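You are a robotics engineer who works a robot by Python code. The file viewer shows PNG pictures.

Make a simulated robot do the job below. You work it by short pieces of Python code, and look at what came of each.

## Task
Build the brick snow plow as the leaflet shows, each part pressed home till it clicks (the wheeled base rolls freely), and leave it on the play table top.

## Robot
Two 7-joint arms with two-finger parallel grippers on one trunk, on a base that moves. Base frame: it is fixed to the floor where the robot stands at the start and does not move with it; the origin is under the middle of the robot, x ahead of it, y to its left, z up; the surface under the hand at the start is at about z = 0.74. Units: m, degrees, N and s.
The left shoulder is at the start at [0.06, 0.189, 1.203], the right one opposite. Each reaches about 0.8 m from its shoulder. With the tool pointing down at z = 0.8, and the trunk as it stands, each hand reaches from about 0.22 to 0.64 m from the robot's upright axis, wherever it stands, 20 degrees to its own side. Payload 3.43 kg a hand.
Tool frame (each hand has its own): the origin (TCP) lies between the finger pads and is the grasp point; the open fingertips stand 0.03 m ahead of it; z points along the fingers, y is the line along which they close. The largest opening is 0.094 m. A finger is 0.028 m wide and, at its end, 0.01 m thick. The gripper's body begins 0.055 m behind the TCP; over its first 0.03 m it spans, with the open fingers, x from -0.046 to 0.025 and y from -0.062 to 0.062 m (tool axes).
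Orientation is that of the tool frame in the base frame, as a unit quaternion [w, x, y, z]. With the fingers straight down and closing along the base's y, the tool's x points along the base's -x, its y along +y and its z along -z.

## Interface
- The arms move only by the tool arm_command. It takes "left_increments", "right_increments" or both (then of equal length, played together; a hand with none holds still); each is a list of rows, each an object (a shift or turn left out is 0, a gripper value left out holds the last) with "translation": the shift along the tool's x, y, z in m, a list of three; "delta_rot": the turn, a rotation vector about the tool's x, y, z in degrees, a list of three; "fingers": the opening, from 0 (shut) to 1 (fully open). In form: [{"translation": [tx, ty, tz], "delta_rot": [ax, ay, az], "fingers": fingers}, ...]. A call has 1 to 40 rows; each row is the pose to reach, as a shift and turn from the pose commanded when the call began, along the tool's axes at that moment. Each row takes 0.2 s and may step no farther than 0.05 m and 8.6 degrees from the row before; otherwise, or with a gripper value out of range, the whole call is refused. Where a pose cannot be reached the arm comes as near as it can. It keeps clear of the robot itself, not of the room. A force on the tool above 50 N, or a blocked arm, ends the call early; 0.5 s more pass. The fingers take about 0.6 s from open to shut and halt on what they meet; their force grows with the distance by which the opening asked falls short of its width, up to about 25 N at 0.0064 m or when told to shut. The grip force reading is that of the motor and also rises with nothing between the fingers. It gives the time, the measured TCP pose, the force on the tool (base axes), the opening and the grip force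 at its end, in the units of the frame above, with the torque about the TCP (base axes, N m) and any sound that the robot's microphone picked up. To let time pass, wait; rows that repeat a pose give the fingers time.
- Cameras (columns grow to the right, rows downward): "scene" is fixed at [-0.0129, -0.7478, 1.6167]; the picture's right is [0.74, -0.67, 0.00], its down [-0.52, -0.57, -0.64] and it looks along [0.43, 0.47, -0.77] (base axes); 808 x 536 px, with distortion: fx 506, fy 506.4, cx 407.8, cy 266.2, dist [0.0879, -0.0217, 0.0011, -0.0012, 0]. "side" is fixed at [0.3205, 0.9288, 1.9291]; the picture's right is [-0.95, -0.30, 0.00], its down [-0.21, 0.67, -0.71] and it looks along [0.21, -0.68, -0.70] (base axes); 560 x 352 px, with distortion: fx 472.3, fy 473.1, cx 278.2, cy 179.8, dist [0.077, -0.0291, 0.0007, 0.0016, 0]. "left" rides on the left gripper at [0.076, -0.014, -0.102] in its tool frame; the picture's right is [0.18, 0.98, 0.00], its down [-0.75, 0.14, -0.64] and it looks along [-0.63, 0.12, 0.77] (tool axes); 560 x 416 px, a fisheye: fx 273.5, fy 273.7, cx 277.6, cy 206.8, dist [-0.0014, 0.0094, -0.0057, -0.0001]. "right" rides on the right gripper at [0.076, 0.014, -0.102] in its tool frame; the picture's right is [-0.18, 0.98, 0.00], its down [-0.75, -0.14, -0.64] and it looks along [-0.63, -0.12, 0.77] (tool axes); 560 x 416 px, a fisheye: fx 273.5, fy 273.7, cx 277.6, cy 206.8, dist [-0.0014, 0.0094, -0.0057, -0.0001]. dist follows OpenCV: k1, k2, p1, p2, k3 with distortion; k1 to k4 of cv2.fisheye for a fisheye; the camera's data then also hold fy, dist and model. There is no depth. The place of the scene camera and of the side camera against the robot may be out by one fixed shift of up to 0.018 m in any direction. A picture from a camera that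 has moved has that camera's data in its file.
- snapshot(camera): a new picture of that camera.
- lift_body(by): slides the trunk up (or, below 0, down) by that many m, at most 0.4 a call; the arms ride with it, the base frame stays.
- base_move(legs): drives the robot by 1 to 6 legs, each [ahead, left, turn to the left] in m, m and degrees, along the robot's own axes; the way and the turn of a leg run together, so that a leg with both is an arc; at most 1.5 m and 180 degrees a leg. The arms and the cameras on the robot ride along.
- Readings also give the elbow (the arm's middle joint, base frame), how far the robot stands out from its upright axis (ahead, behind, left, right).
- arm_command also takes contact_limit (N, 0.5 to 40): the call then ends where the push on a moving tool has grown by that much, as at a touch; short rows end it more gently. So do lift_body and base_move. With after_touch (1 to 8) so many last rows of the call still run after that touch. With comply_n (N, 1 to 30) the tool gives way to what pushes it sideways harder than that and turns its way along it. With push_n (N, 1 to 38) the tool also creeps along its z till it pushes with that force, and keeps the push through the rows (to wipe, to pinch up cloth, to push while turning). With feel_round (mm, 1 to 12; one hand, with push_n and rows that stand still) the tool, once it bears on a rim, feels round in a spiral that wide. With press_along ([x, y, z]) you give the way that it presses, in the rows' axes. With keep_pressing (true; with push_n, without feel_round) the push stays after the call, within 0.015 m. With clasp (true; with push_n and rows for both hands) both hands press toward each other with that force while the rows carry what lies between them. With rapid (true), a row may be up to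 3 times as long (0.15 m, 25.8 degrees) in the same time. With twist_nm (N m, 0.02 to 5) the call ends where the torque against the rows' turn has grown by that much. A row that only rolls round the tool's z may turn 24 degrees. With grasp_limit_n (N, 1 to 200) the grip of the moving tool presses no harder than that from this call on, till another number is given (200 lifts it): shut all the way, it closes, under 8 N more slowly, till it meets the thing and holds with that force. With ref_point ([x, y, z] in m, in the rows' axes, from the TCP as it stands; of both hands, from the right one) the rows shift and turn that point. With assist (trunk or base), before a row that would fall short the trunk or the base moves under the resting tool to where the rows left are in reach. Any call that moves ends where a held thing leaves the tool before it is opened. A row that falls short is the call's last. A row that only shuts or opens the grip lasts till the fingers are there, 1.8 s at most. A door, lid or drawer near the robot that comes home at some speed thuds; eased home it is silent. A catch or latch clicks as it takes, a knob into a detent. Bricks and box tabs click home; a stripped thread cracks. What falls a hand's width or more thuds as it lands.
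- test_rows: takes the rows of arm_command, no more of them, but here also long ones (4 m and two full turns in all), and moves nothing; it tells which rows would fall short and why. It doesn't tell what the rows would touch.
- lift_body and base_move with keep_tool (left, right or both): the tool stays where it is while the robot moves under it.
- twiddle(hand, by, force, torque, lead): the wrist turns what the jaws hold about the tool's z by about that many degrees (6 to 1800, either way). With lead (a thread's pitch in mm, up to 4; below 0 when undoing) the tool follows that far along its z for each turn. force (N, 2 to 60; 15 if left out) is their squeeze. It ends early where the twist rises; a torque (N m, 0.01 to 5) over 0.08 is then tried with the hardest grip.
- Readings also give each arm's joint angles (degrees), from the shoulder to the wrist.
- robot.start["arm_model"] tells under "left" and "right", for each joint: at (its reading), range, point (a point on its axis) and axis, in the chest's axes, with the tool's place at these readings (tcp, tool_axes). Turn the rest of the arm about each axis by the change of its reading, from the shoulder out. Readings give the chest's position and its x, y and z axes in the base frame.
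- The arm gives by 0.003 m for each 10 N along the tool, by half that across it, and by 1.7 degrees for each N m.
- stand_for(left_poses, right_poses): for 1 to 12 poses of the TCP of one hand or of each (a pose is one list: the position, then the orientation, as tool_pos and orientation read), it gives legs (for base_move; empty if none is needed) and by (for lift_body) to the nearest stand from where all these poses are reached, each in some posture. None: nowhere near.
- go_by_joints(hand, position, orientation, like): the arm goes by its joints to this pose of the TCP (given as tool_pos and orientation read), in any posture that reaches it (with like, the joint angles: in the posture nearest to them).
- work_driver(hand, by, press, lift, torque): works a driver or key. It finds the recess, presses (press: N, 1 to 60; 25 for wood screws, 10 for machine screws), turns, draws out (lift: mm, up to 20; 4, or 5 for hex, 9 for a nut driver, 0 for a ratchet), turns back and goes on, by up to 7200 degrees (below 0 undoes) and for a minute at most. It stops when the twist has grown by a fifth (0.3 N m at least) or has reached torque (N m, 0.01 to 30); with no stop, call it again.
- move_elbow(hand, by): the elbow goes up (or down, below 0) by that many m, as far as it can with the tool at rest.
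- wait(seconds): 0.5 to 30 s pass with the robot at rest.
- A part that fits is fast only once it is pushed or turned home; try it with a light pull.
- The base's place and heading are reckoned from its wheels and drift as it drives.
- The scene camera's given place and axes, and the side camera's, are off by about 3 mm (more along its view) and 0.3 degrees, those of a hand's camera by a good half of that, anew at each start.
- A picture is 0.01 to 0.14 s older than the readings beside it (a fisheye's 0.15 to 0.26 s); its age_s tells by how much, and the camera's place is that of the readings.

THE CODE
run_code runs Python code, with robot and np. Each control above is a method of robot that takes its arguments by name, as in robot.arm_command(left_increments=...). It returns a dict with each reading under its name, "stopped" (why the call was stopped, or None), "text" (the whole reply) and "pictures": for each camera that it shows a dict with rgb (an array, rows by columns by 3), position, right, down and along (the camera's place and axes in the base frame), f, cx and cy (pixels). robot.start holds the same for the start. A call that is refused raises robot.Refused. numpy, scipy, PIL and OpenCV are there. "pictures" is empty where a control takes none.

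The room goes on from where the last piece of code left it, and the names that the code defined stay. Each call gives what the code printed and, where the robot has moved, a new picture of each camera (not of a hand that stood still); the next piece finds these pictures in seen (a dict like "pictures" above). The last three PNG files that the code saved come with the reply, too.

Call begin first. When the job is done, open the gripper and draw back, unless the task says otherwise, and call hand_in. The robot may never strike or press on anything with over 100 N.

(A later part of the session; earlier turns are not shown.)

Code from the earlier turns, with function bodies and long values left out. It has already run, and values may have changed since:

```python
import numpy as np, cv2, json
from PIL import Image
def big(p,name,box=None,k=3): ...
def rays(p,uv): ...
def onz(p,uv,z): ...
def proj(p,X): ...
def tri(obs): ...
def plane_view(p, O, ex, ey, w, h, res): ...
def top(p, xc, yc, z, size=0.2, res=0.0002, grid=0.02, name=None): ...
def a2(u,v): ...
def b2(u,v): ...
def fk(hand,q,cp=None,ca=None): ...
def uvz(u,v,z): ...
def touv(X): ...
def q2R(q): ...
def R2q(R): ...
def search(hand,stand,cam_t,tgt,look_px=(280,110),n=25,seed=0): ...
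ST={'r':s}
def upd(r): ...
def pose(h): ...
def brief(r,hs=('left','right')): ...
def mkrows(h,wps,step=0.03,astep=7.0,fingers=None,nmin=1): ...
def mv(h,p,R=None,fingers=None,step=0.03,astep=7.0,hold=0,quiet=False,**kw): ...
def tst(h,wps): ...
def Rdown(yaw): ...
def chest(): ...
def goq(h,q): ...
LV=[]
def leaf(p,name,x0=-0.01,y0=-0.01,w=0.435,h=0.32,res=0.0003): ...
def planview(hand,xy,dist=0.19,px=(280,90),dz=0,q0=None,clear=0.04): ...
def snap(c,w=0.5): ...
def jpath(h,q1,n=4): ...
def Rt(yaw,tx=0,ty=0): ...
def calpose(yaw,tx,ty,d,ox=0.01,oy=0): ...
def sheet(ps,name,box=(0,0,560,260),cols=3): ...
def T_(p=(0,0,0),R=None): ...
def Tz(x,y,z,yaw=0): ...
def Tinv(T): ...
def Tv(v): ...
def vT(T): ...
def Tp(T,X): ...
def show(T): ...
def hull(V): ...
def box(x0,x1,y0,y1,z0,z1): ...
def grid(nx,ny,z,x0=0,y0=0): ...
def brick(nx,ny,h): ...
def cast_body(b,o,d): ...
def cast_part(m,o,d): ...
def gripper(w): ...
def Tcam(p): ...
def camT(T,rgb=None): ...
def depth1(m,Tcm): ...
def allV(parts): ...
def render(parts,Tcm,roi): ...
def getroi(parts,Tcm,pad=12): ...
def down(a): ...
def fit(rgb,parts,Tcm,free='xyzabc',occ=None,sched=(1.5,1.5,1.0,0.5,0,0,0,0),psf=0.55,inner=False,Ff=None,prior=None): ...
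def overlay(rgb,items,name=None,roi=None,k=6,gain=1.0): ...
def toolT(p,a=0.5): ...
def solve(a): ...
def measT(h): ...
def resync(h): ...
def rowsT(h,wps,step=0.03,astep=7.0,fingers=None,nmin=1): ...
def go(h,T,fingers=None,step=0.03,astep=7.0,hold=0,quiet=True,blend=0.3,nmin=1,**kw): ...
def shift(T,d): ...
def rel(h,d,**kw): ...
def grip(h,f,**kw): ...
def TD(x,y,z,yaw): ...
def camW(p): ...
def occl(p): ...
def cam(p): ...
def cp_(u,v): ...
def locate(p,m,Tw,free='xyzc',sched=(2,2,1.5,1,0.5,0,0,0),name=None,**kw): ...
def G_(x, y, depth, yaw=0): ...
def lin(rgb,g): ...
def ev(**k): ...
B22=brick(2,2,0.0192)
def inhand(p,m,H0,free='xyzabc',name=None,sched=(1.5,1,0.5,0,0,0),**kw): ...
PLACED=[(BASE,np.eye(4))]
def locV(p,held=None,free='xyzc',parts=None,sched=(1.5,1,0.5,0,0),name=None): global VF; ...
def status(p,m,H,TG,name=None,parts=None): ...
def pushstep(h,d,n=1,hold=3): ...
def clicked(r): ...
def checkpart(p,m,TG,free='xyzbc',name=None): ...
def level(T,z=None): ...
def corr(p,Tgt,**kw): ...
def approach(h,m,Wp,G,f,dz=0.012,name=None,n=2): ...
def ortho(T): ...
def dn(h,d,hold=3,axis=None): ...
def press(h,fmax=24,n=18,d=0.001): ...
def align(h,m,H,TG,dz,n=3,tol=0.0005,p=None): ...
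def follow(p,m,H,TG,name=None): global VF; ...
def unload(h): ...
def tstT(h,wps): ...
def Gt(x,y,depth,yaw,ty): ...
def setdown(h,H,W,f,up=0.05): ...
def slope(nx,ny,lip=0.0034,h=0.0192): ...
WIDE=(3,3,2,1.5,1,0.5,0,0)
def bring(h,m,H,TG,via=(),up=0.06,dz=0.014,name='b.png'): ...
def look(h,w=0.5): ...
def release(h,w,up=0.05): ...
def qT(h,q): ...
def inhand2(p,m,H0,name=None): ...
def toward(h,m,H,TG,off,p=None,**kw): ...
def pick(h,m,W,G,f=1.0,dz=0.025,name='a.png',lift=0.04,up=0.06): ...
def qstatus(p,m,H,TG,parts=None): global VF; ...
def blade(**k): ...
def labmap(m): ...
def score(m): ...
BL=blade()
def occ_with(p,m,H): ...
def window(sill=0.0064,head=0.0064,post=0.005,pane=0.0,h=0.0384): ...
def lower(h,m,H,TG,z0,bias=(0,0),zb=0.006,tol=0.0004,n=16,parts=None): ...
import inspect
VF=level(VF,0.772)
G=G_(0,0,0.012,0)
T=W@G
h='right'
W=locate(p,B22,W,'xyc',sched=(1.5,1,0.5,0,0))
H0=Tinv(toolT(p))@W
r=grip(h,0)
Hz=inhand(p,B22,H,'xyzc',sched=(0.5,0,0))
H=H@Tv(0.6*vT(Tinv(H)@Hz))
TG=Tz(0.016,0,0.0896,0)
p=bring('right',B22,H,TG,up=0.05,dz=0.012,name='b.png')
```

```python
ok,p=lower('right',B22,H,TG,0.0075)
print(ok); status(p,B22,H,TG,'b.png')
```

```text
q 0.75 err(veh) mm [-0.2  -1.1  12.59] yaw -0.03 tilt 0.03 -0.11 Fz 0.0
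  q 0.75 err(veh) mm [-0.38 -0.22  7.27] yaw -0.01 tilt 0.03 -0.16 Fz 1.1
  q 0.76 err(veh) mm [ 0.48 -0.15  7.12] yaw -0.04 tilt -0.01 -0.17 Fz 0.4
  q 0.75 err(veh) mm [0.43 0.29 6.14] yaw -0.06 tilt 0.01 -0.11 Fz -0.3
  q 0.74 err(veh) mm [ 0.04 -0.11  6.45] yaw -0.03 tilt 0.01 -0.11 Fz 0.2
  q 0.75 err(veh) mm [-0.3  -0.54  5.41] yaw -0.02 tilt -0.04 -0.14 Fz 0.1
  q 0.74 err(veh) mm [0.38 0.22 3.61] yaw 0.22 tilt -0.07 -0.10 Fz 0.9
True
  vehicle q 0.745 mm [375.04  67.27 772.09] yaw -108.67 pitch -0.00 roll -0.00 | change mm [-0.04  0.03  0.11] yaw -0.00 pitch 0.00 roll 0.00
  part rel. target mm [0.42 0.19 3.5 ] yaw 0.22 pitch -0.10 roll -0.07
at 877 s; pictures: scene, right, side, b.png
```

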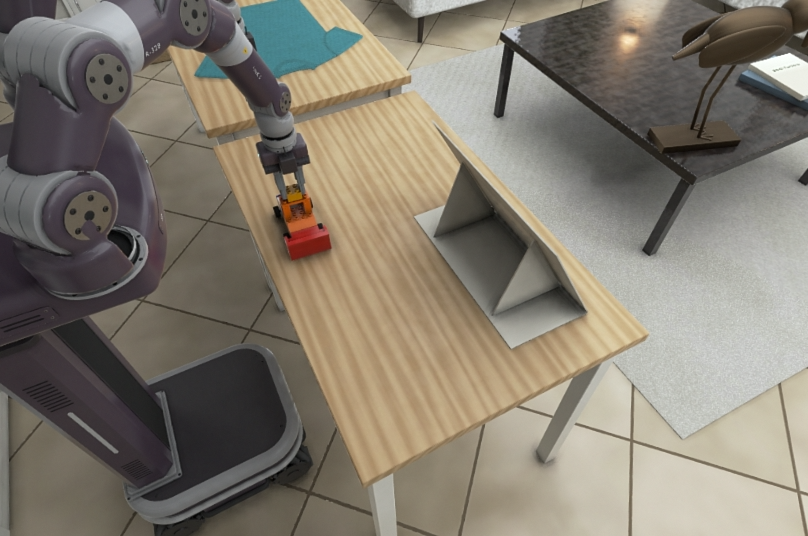

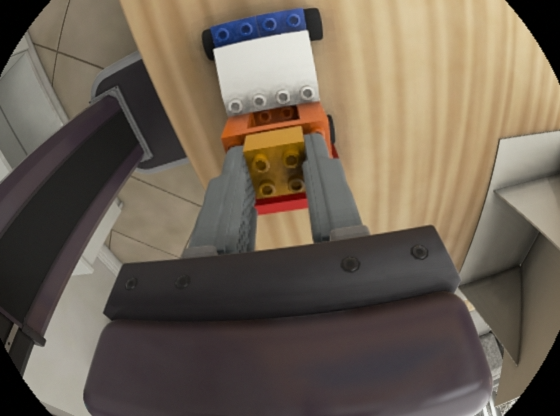

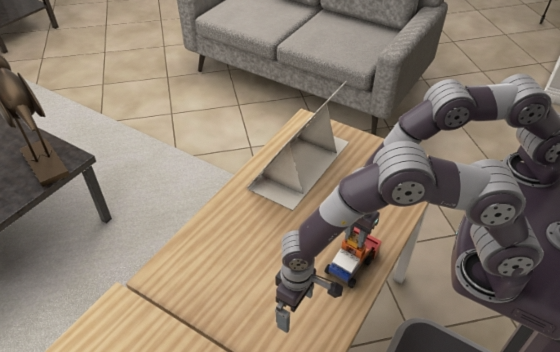

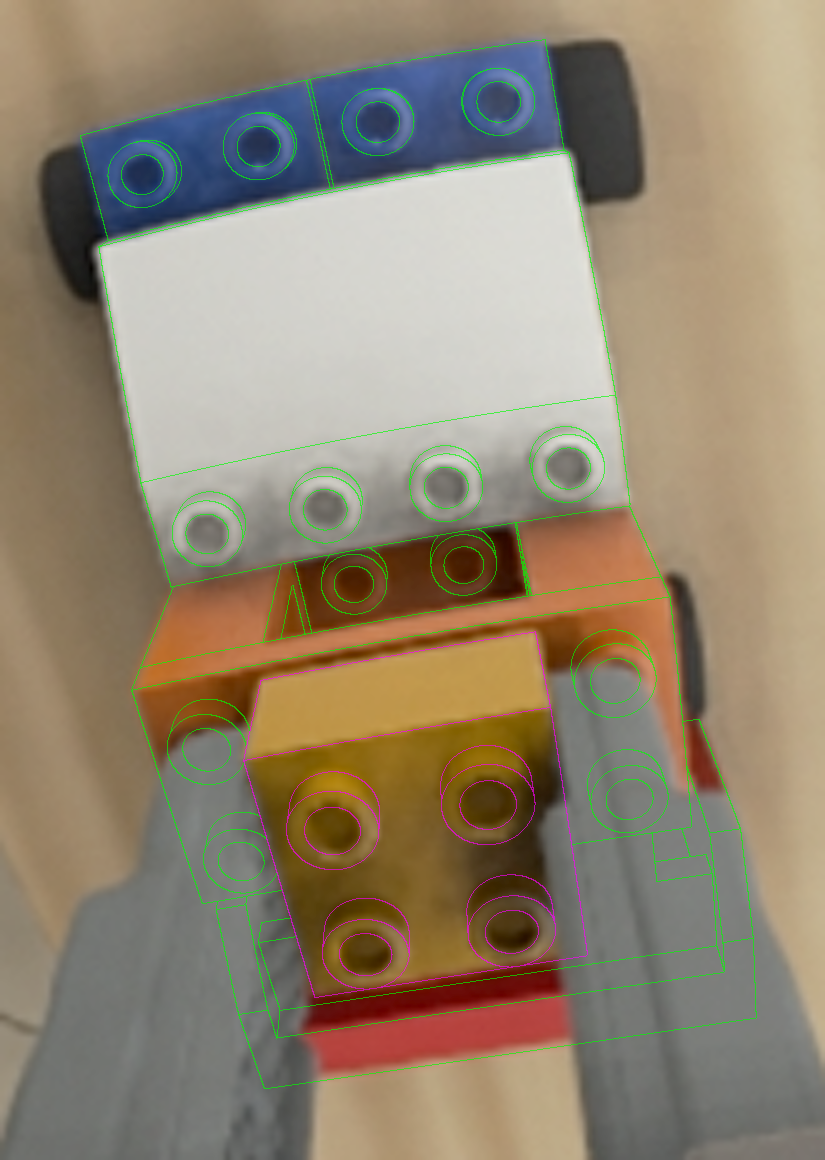

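```python
c=press('right',fmax=18); print('clicked',c)
p=look('right'); status(p,B22,H,TG,'b.png')
```

```text
z [0.3694, 0.0526, 0.885] F [1.9, -0.9, 3.0] T [-0.01, -0.06, 0.0] w 0.0304  
   z [0.3699, 0.0509, 0.8857] F [0.3, -0.3, 2.3] T [0.0, -0.02, -0.04] w 0.0304  
   z [0.3706, 0.0516, 0.8839] F [0.9, 0.6, 5.4] T [-0.02, -0.02, -0.03] w 0.0304  
   z [0.3709, 0.0545, 0.8827] F [0.5, -0.1, 7.6] T [-0.02, -0.02, -0.02] w 0.0304  
   z [0.3705, 0.0522, 0.884] F [0.6, -0.1, 7.5] T [-0.02, -0.01, -0.02] w 0.0304  
   z [0.3704, 0.0518, 0.884] F [-0.4, 0.1, 7.4] T [0.01, -0.02, -0.02] w 0.0304  
   z [0.3698, 0.0527, 0.8826] F [0.8, 0.4, 7.8] T [0.01, 0.0, -0.04] w 0.0304 ['heard: click'] 
clicked True
  vehicle q 0.739 mm [375.51  66.85 772.03] yaw -108.70 pitch -0.00 roll -0.00 | change mm [ 0.25  0.58 -0.06] yaw -0.02 pitch 0.00 roll 0.00
  part rel. target mm [0.39 0.16 0.42] yaw 0.26 pitch -0.07 roll 0.07
at 885 s; pictures: scene, right, side, b.png
```

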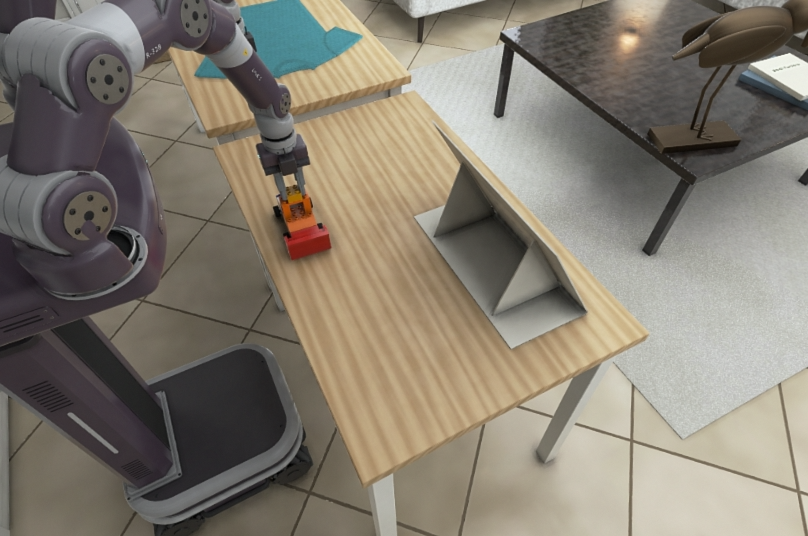

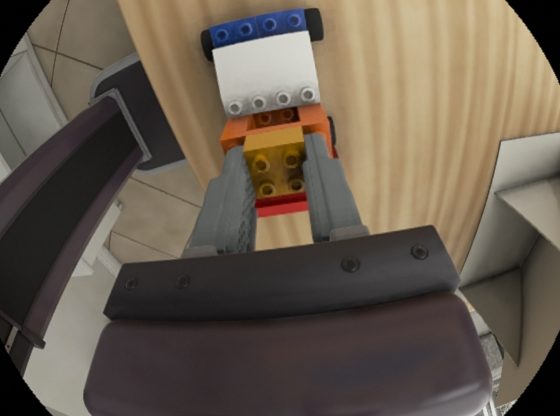

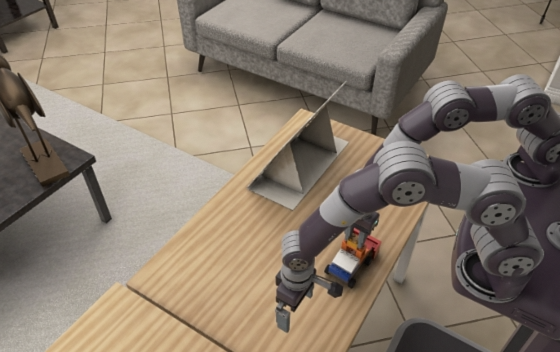

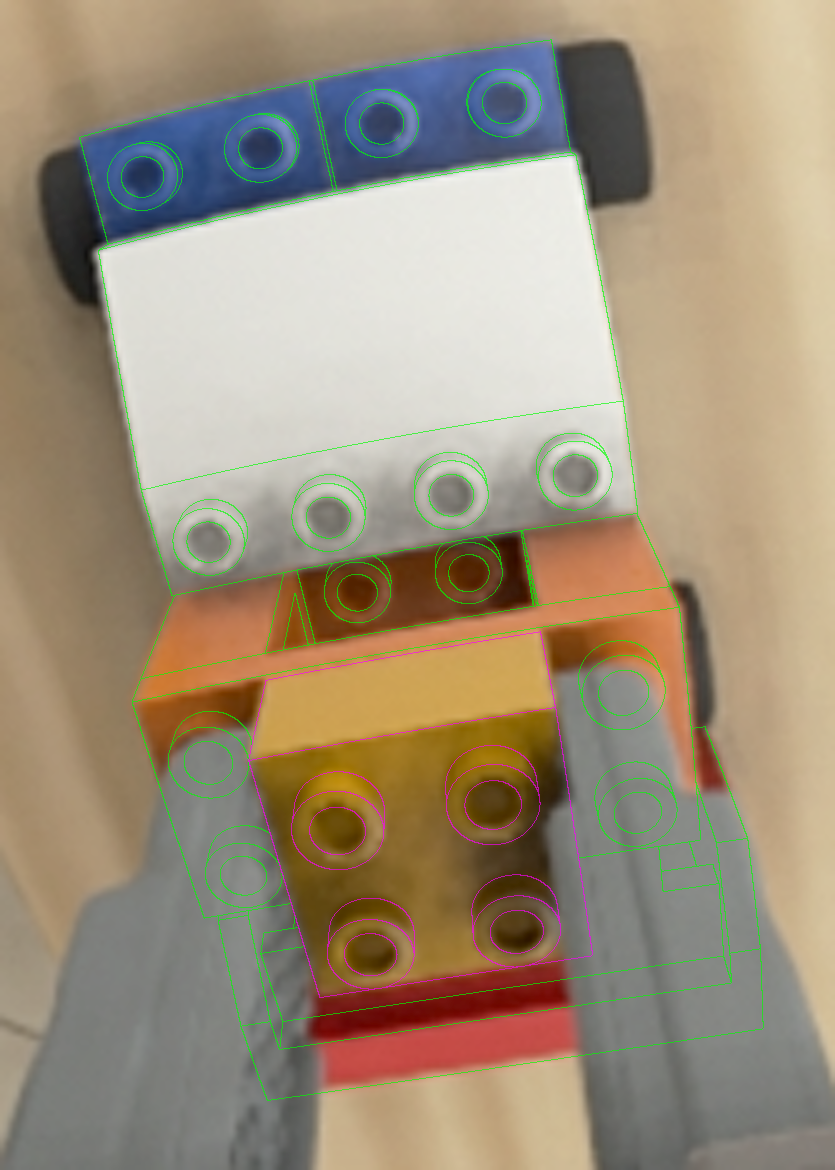

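```python
dn('right',0.001); dn('right',0.001)
release('right',0.036,up=0.04)
PLACED.append((B22,TG))
grip('right',1.0)
p=look('right'); locV(p,sched=(2,1.5,1,0.5,0,0),name='a.png'); checkpart(p,B22,TG)
VF=level(VF,0.772)
for m,T in PLACED: print(show(T))
import glob,os
print(sorted(glob.glob('*.png')))
```

```text
z [0.3698, 0.0526, 0.8824] F [-0.2, 0.5, 9.5] T [0.04, 0.01, -0.01] w 0.0304  
   z [0.3699, 0.053, 0.8824] F [0.8, -0.3, 12.2] T [0.06, 0.02, 0.0] w 0.0304  
   z [0.3693, 0.0525, 0.8824] F [1.3, -0.3, 3.6] T [0.01, -0.06, -0.04] w 0.0304  
   z [0.3694, 0.0522, 0.8804] F [0.3, -0.5, 0.5] T [0.01, -0.11, -0.02] w 0.0304  
unloaded -0.2
  vehicle q 0.718 mm [374.75  67.86 772.01] yaw -108.63 pitch -0.00 roll 0.00 | change mm [-0.71 -1.04 -0.01] yaw 0.06 pitch 0.00 roll 0.00
  part vs. plan q 0.832 mm [-0.07 -0.01  0.54] yaw 0.36 pitch 0.22 roll 0.00
mm [0. 0. 0.] yaw 0.00 pitch 0.00 roll 0.00
mm [ 48.  -24.    6.4] yaw 0.00 pitch 0.00 roll 0.00
mm [48.  24.   6.4] yaw 0.00 pitch 0.00 roll 0.00
mm [-32.   16.   19.2] yaw 180.00 pitch 0.00 roll 0.00
mm [-32.  -16.   19.2] yaw 180.00 pitch 0.00 roll 0.00
mm [16.   0.  25.6] yaw -90.00 pitch 0.00 roll 0.00
mm [48.   0.  25.6] yaw 0.00 pitch 0.00 roll 0.00
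mm [80.   0.  12.8] yaw 0.00 pitch 0.00 roll 0.00
mm [-24.    0.   38.4] yaw 180.00 pitch 0.00 roll 0.00
mm [16. 24. 64.] yaw 0.00 pitch 0.00 roll 0.00
mm [ 16. -24.  64.] yaw 0.00 pitch 0.00 roll 0.00
mm [16.   0.  70.4] yaw 90.00 pitch 0.00 roll 0.00
mm [16.   0.  89.6] yaw 0.00 pitch 0.00 roll 0.00
['a.png', 'b.png', 'c.png']
at 894 s; pictures: scene, right, side, a.png
```

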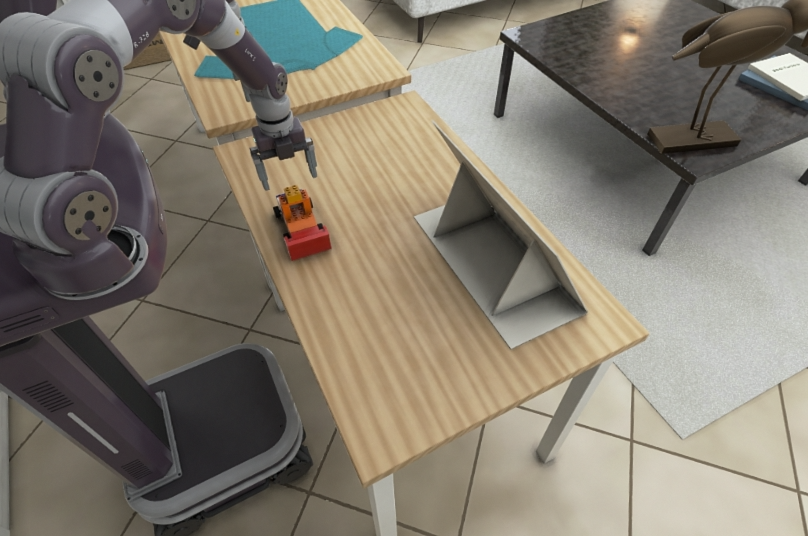

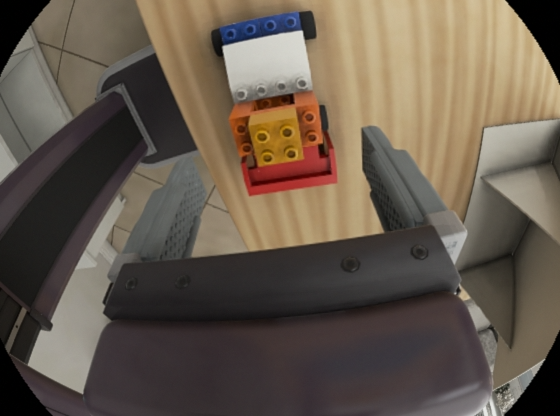

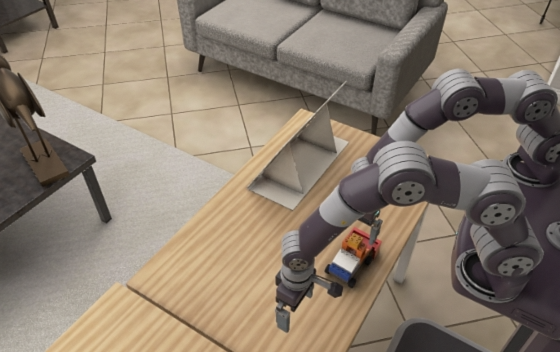

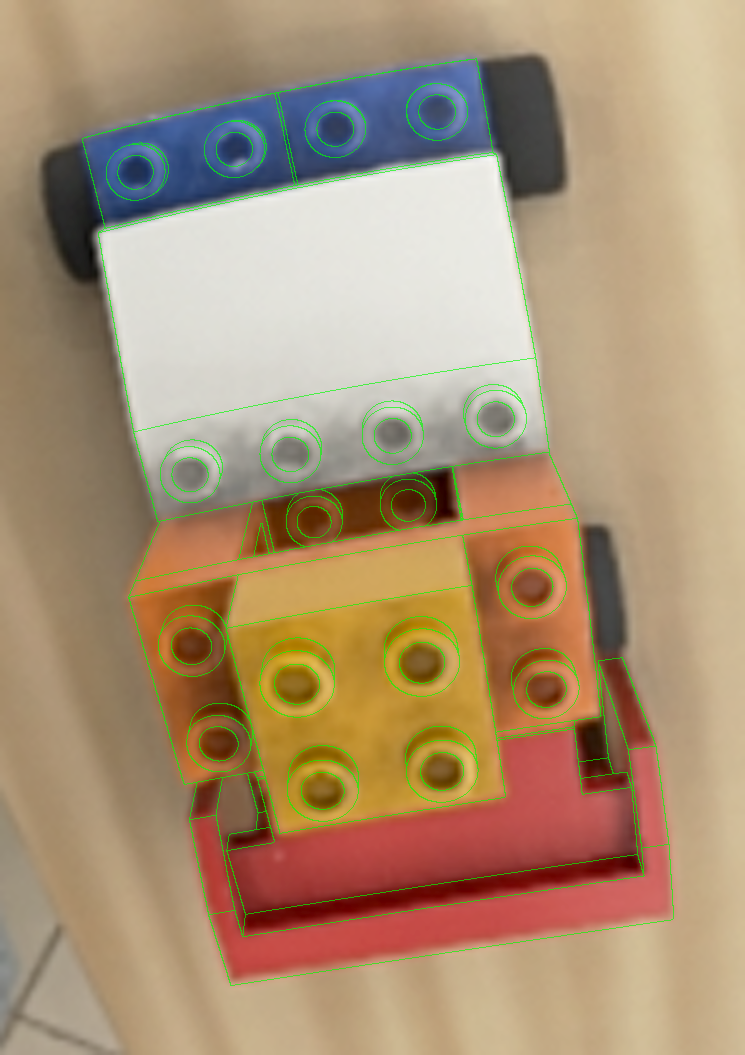

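```python
go('right',TD(0.50,0.00,0.93,-108),step=0.025)
go('right',TD(0.50,0.00,0.81,-108),step=0.02)
p=look('right'); pside=p
locV(p,sched=(2,1.5,1,0.5,0,0),name='a.png')
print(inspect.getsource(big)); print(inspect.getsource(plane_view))
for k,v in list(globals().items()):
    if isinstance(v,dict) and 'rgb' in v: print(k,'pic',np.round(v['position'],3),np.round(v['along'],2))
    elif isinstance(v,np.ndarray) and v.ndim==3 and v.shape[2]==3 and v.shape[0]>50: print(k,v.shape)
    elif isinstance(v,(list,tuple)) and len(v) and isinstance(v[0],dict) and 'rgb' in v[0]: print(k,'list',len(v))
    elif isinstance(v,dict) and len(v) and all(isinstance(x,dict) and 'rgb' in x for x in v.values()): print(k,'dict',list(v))
```

```text
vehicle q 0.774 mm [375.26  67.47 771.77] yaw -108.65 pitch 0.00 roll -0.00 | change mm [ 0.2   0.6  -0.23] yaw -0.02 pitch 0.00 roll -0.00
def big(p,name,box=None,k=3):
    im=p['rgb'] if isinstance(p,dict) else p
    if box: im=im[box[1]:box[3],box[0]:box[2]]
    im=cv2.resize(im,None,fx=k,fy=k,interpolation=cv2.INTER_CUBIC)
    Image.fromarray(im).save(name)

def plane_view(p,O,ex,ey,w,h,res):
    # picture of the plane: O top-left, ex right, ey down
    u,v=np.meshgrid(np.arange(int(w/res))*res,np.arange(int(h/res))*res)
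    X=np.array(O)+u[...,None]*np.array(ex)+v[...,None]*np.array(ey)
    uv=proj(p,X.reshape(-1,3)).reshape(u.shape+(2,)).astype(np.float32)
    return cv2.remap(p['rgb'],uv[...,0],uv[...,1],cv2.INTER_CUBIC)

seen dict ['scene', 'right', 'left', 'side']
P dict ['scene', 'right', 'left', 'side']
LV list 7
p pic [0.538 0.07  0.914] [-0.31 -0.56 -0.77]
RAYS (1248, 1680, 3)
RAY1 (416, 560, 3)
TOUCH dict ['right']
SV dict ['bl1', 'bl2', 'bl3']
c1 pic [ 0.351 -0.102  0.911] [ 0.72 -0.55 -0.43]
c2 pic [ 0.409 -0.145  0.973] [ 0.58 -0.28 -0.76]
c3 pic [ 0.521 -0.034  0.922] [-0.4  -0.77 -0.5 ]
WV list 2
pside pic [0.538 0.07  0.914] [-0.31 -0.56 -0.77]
at 898 s; pictures: scene, right, side, a.png
```

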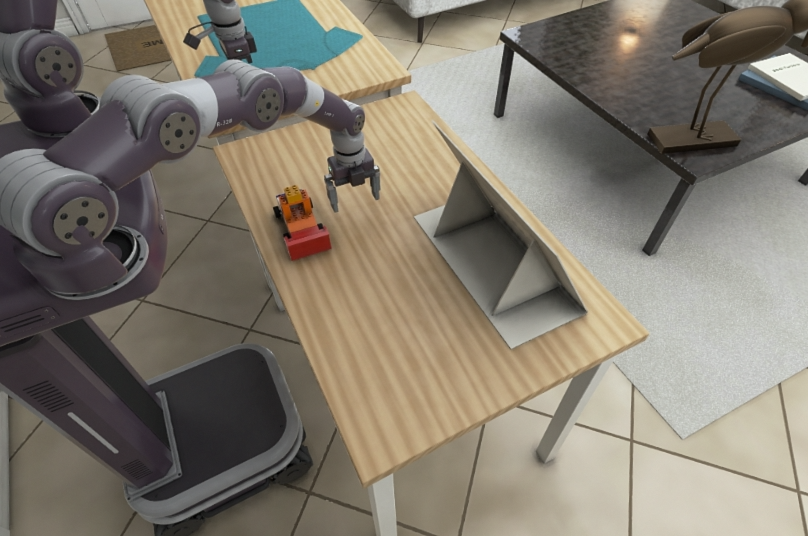

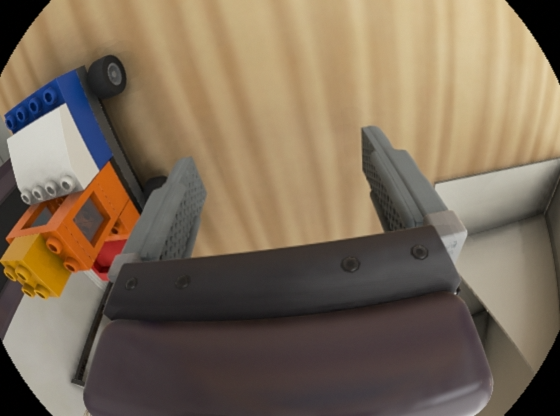

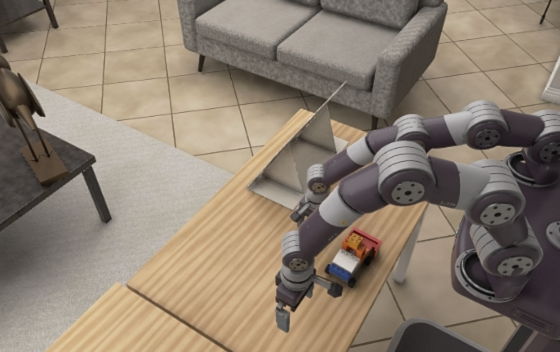

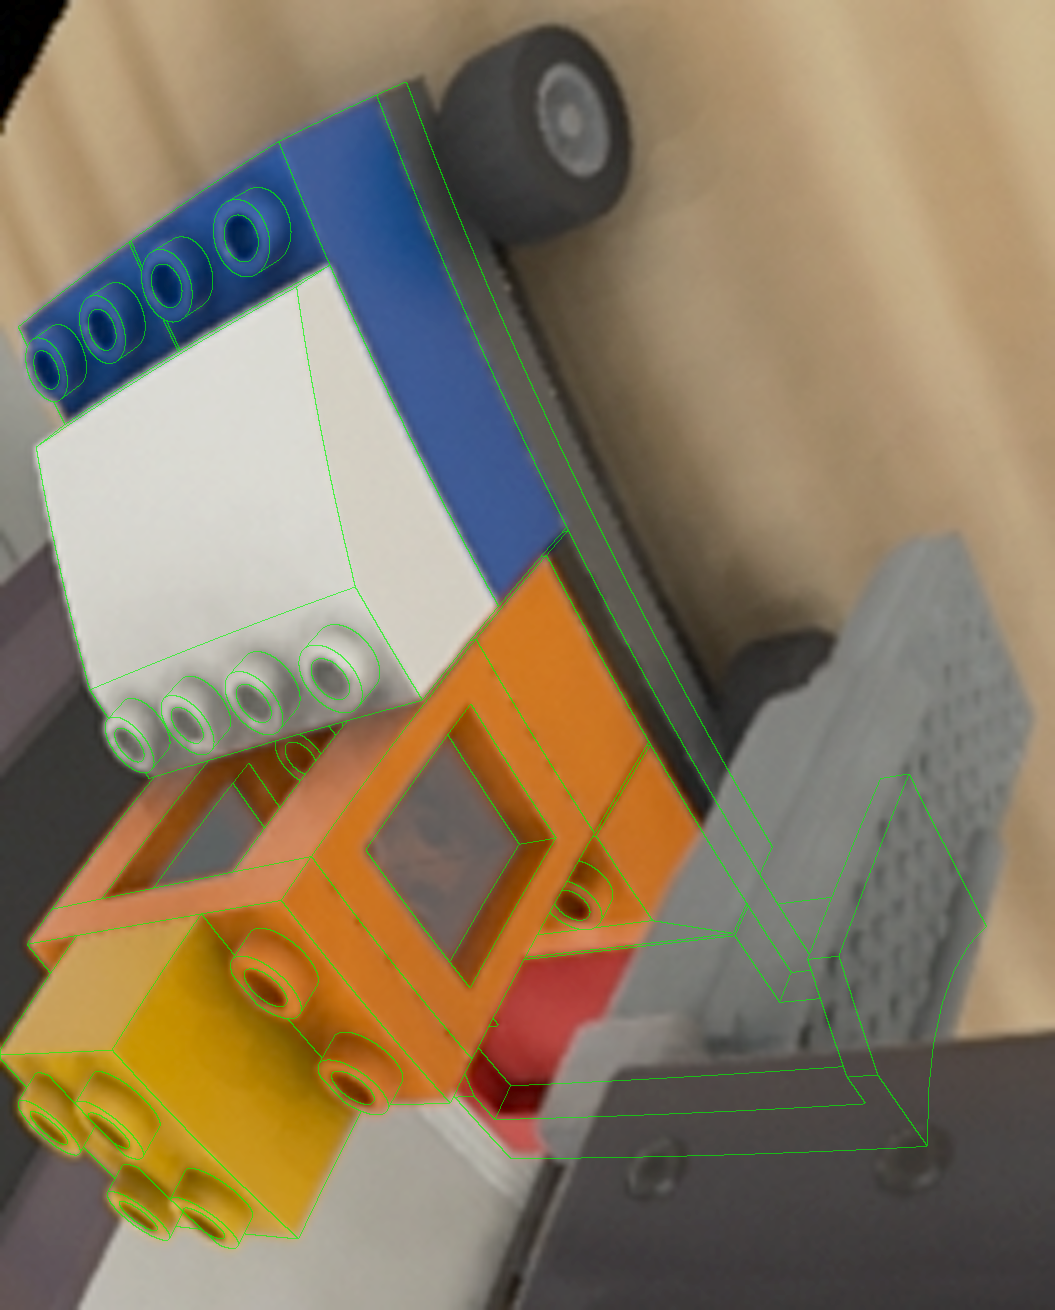

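```python
for i,v in enumerate(LV): print(i,np.round(v['position'],3),np.round(v['along'],2))
ims=[v['rgb'] for v in LV]+[np.zeros_like(LV[0]['rgb'])]
Image.fromarray(np.vstack([np.hstack(ims[:4]),np.hstack(ims[4:8])])).save('a.png')
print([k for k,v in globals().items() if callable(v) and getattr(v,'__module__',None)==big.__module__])
```

```text
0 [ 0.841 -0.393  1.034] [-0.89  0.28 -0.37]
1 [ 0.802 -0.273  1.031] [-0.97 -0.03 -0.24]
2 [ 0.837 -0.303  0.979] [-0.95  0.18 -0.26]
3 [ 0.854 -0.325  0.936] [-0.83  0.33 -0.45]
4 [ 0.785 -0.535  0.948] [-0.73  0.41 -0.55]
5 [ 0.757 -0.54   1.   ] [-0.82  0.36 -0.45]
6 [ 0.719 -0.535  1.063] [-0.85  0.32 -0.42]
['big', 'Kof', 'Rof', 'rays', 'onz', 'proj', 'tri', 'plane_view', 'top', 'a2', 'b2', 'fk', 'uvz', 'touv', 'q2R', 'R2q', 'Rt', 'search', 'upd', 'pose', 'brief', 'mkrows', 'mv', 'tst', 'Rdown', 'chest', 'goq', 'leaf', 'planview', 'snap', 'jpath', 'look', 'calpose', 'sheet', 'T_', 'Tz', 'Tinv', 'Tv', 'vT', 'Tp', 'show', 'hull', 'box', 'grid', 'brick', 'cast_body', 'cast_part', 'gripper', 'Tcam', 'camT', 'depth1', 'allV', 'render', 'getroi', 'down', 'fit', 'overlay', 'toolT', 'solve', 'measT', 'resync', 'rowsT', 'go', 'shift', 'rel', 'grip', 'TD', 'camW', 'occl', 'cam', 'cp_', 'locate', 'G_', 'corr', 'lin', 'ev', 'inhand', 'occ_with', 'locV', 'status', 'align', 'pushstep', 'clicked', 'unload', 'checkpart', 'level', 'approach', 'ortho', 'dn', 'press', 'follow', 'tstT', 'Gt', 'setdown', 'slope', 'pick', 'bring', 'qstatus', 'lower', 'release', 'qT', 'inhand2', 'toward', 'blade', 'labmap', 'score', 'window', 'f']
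at 898 s; pictures: none, as the robot has not moved
```

```python
im=Image.open('a.png'); print(im.size); im.resize((1400,520)).save('b.png')
```

```text
(2240, 832)
at 898 s; pictures: b.png
```

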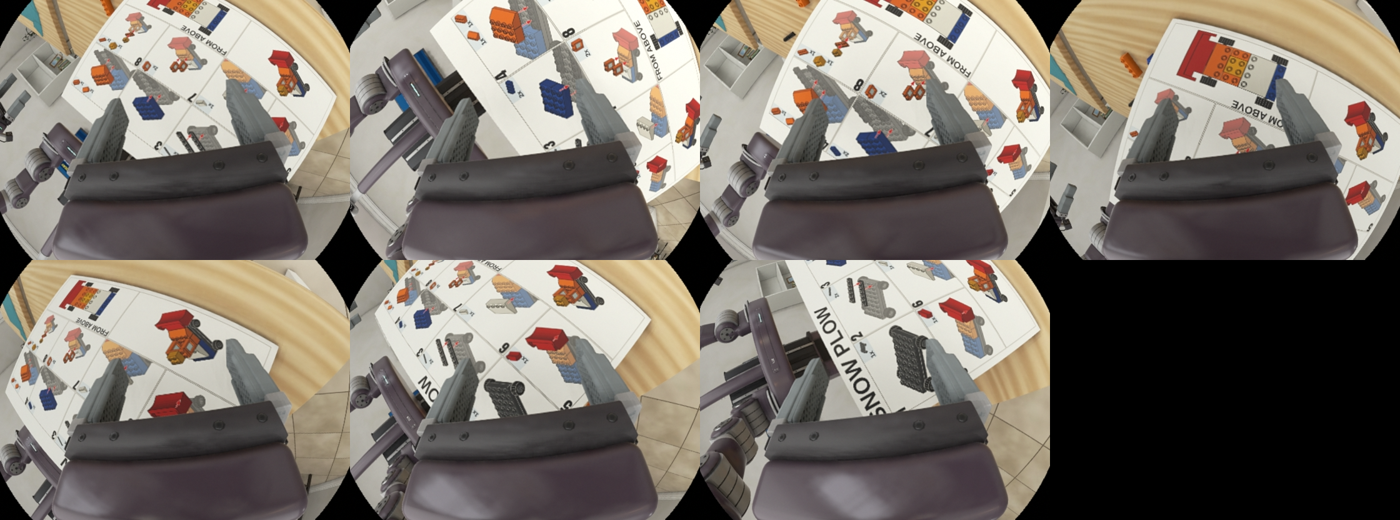

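```python
a=leaf(LV[4],'a.png',x0=0.0,y0=0.20,w=0.21,h=0.11,res=0.0002)
b=leaf(LV[3],'b.png',x0=0.21,y0=0.20,w=0.21,h=0.11,res=0.0002)
c=leaf(LV[2],'c.png',x0=0.19,y0=0.10,w=0.24,h=0.13,res=0.0002)
```

```text
at 898 s; pictures: a.png, b.png, c.png
```

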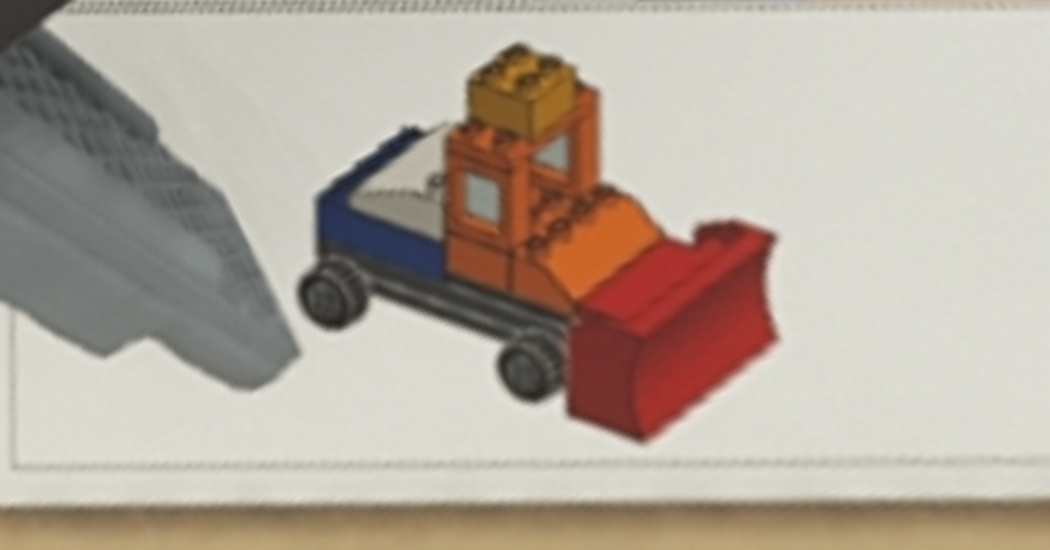

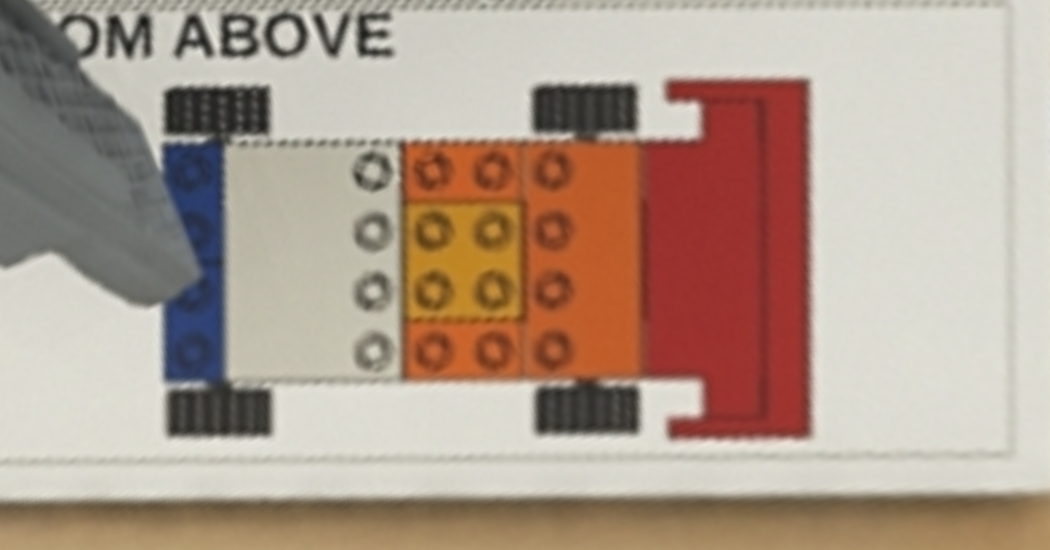

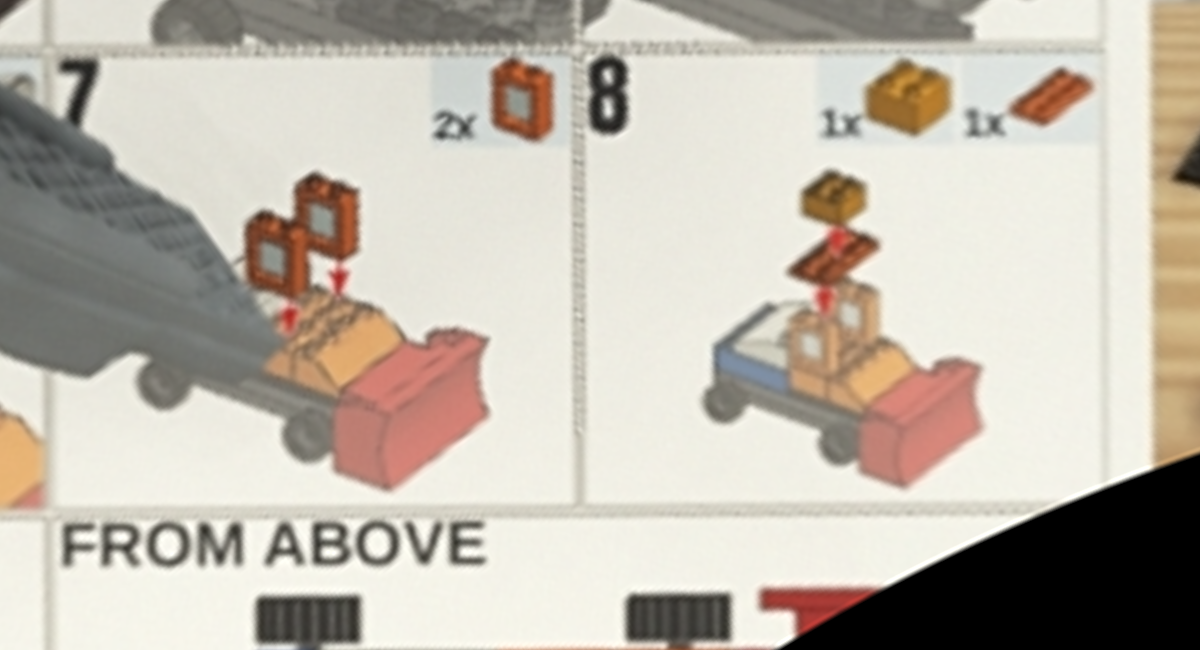

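```python
go('right',TD(0.46,-0.10,0.82,-108),step=0.02)
p=look('right'); locV(p,sched=(2,1.5,1,0.5,0,0),name='a.png')
checkpart(p,BL,PLACED[7][1])
go('right',TD(0.44,-0.10,0.99,-108),step=0.025)
go('right',TD(0.34,-0.25,1.0,-60),step=0.025)
go('left',TD(0.46,0.36,1.0,-15),step=0.025)
r=robot.snapshot(camera='scene'); s=r['pictures']['scene']['rgb']; s0=robot.start['pictures']['scene']['rgb']
Image.fromarray(np.vstack([s0,s])).save('b.png')
print(r['text'] if 'left_tool_pos' in r['text'] else ST['r']['text'])
```

```text
vehicle q 0.652 mm [374.09  66.7  771.19] yaw -108.43 pitch -0.00 roll -0.00 | change mm [ 1.1  -0.86 -0.59] yaw 0.22 pitch -0.00 roll -0.00
  part vs. plan q 0.77 mm [ 0.11  0.12 -0.19] yaw -0.17 pitch 1.21 roll -0.00
clock: 905.4
left_tool_pos: [0.4599, 0.3611, 1.0006]
left_orientation: [-0.001, 0.13, 0.992, -0.001]
left_contact_force: [-0.4, 0.4, 1.1]
left_wrist_torque: [0.04, -0.02, -0.02]
left_gripper_width: 0.0941
left_grasp_force: 0.0
left_joint angles: [32.7, 23.4, 30.4, 89.2, 0.2, 36.8, -33.1]
left_elbow: [0.2802, 0.3021, 1.4016]
right_tool_pos: [0.3371, -0.2495, 1.0022]
right_orientation: [-0.003, 0.502, 0.865, 0.002]
right_contact_force: [-0.7, 0.2, -1.1]
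right_wrist_torque: [-0.01, -0.01, 0.02]
right_gripper_width: 0.0942
right_grasp_force: 0.1
right_joint angles: [4.2, 18.3, 33.5, 94.1, 0.5, 34.3, 41.0]
right_elbow: [0.1644, -0.192, 1.4124]
left joints allow a turn about the tool's z of: [140.0, -200.0]
trunk travel left (down, up): [-0.763, 0.227]
robot x, y, heading: [-0.0287, 0.0705, -14.7]
stands out: [0.491, 0.261, 0.468, 0.269]
chest position: [-0.0293, 0.0693, 1.191]
chest axes: [[0.9674, -0.2532, -0.0016], [0.2532, 0.9674, -0.0005], [0.0017, 0.0001, 1.0]]
at 905 s; pictures: scene, right, left, side, a.png, b.png
```

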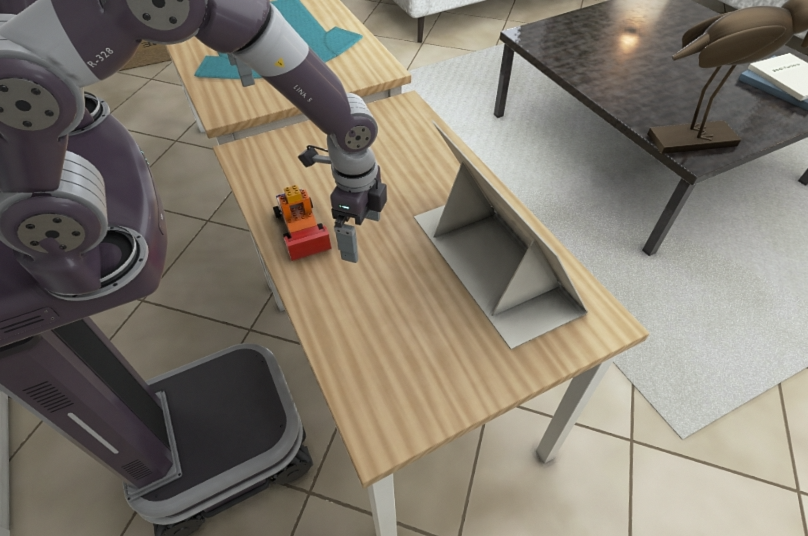

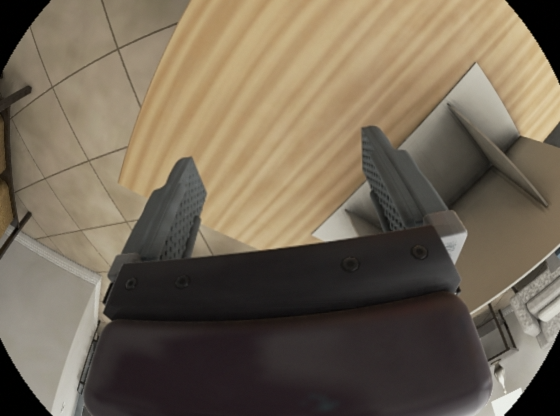

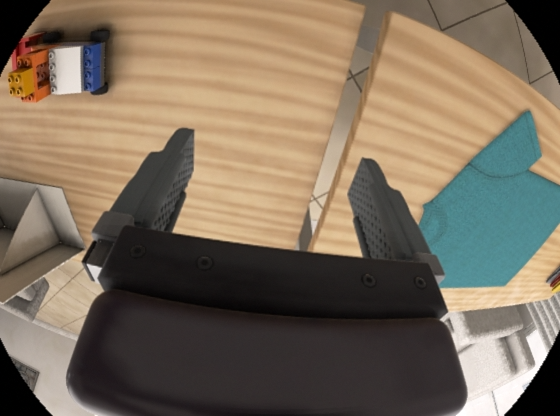

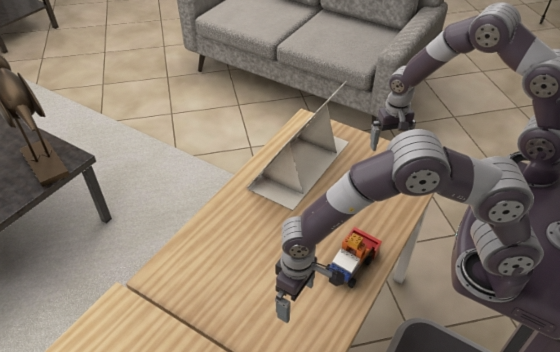

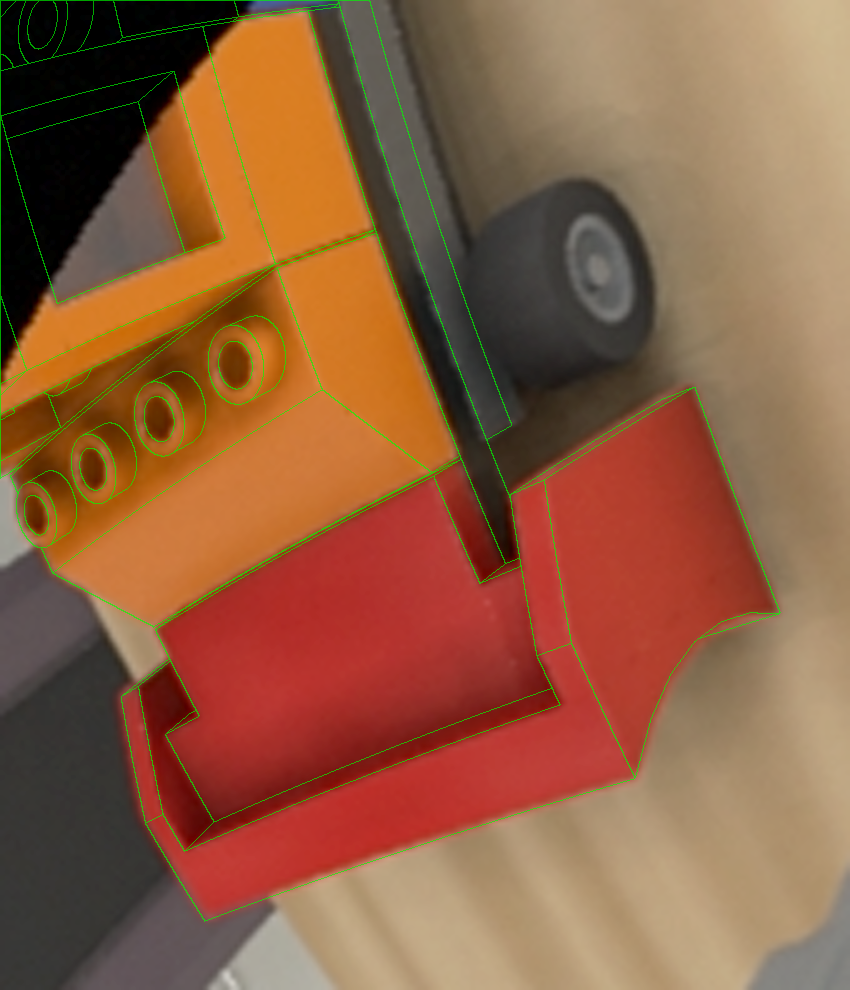

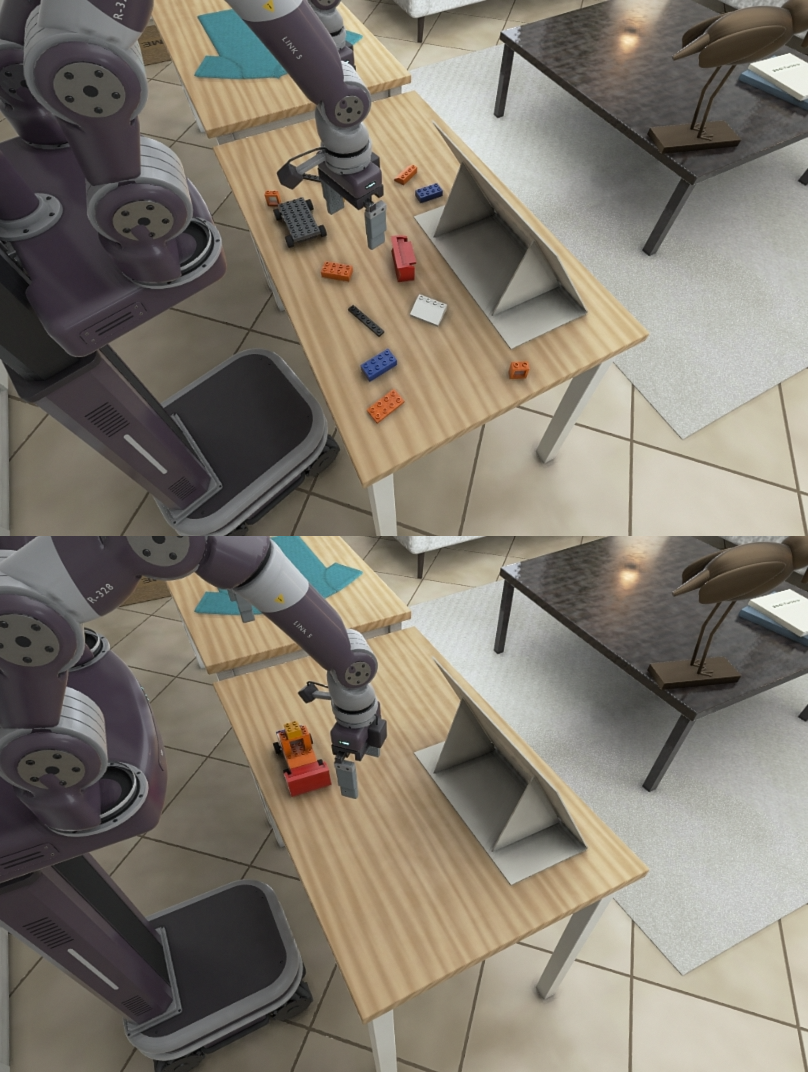

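Request:
hand_in()

```text
Handed in.
```

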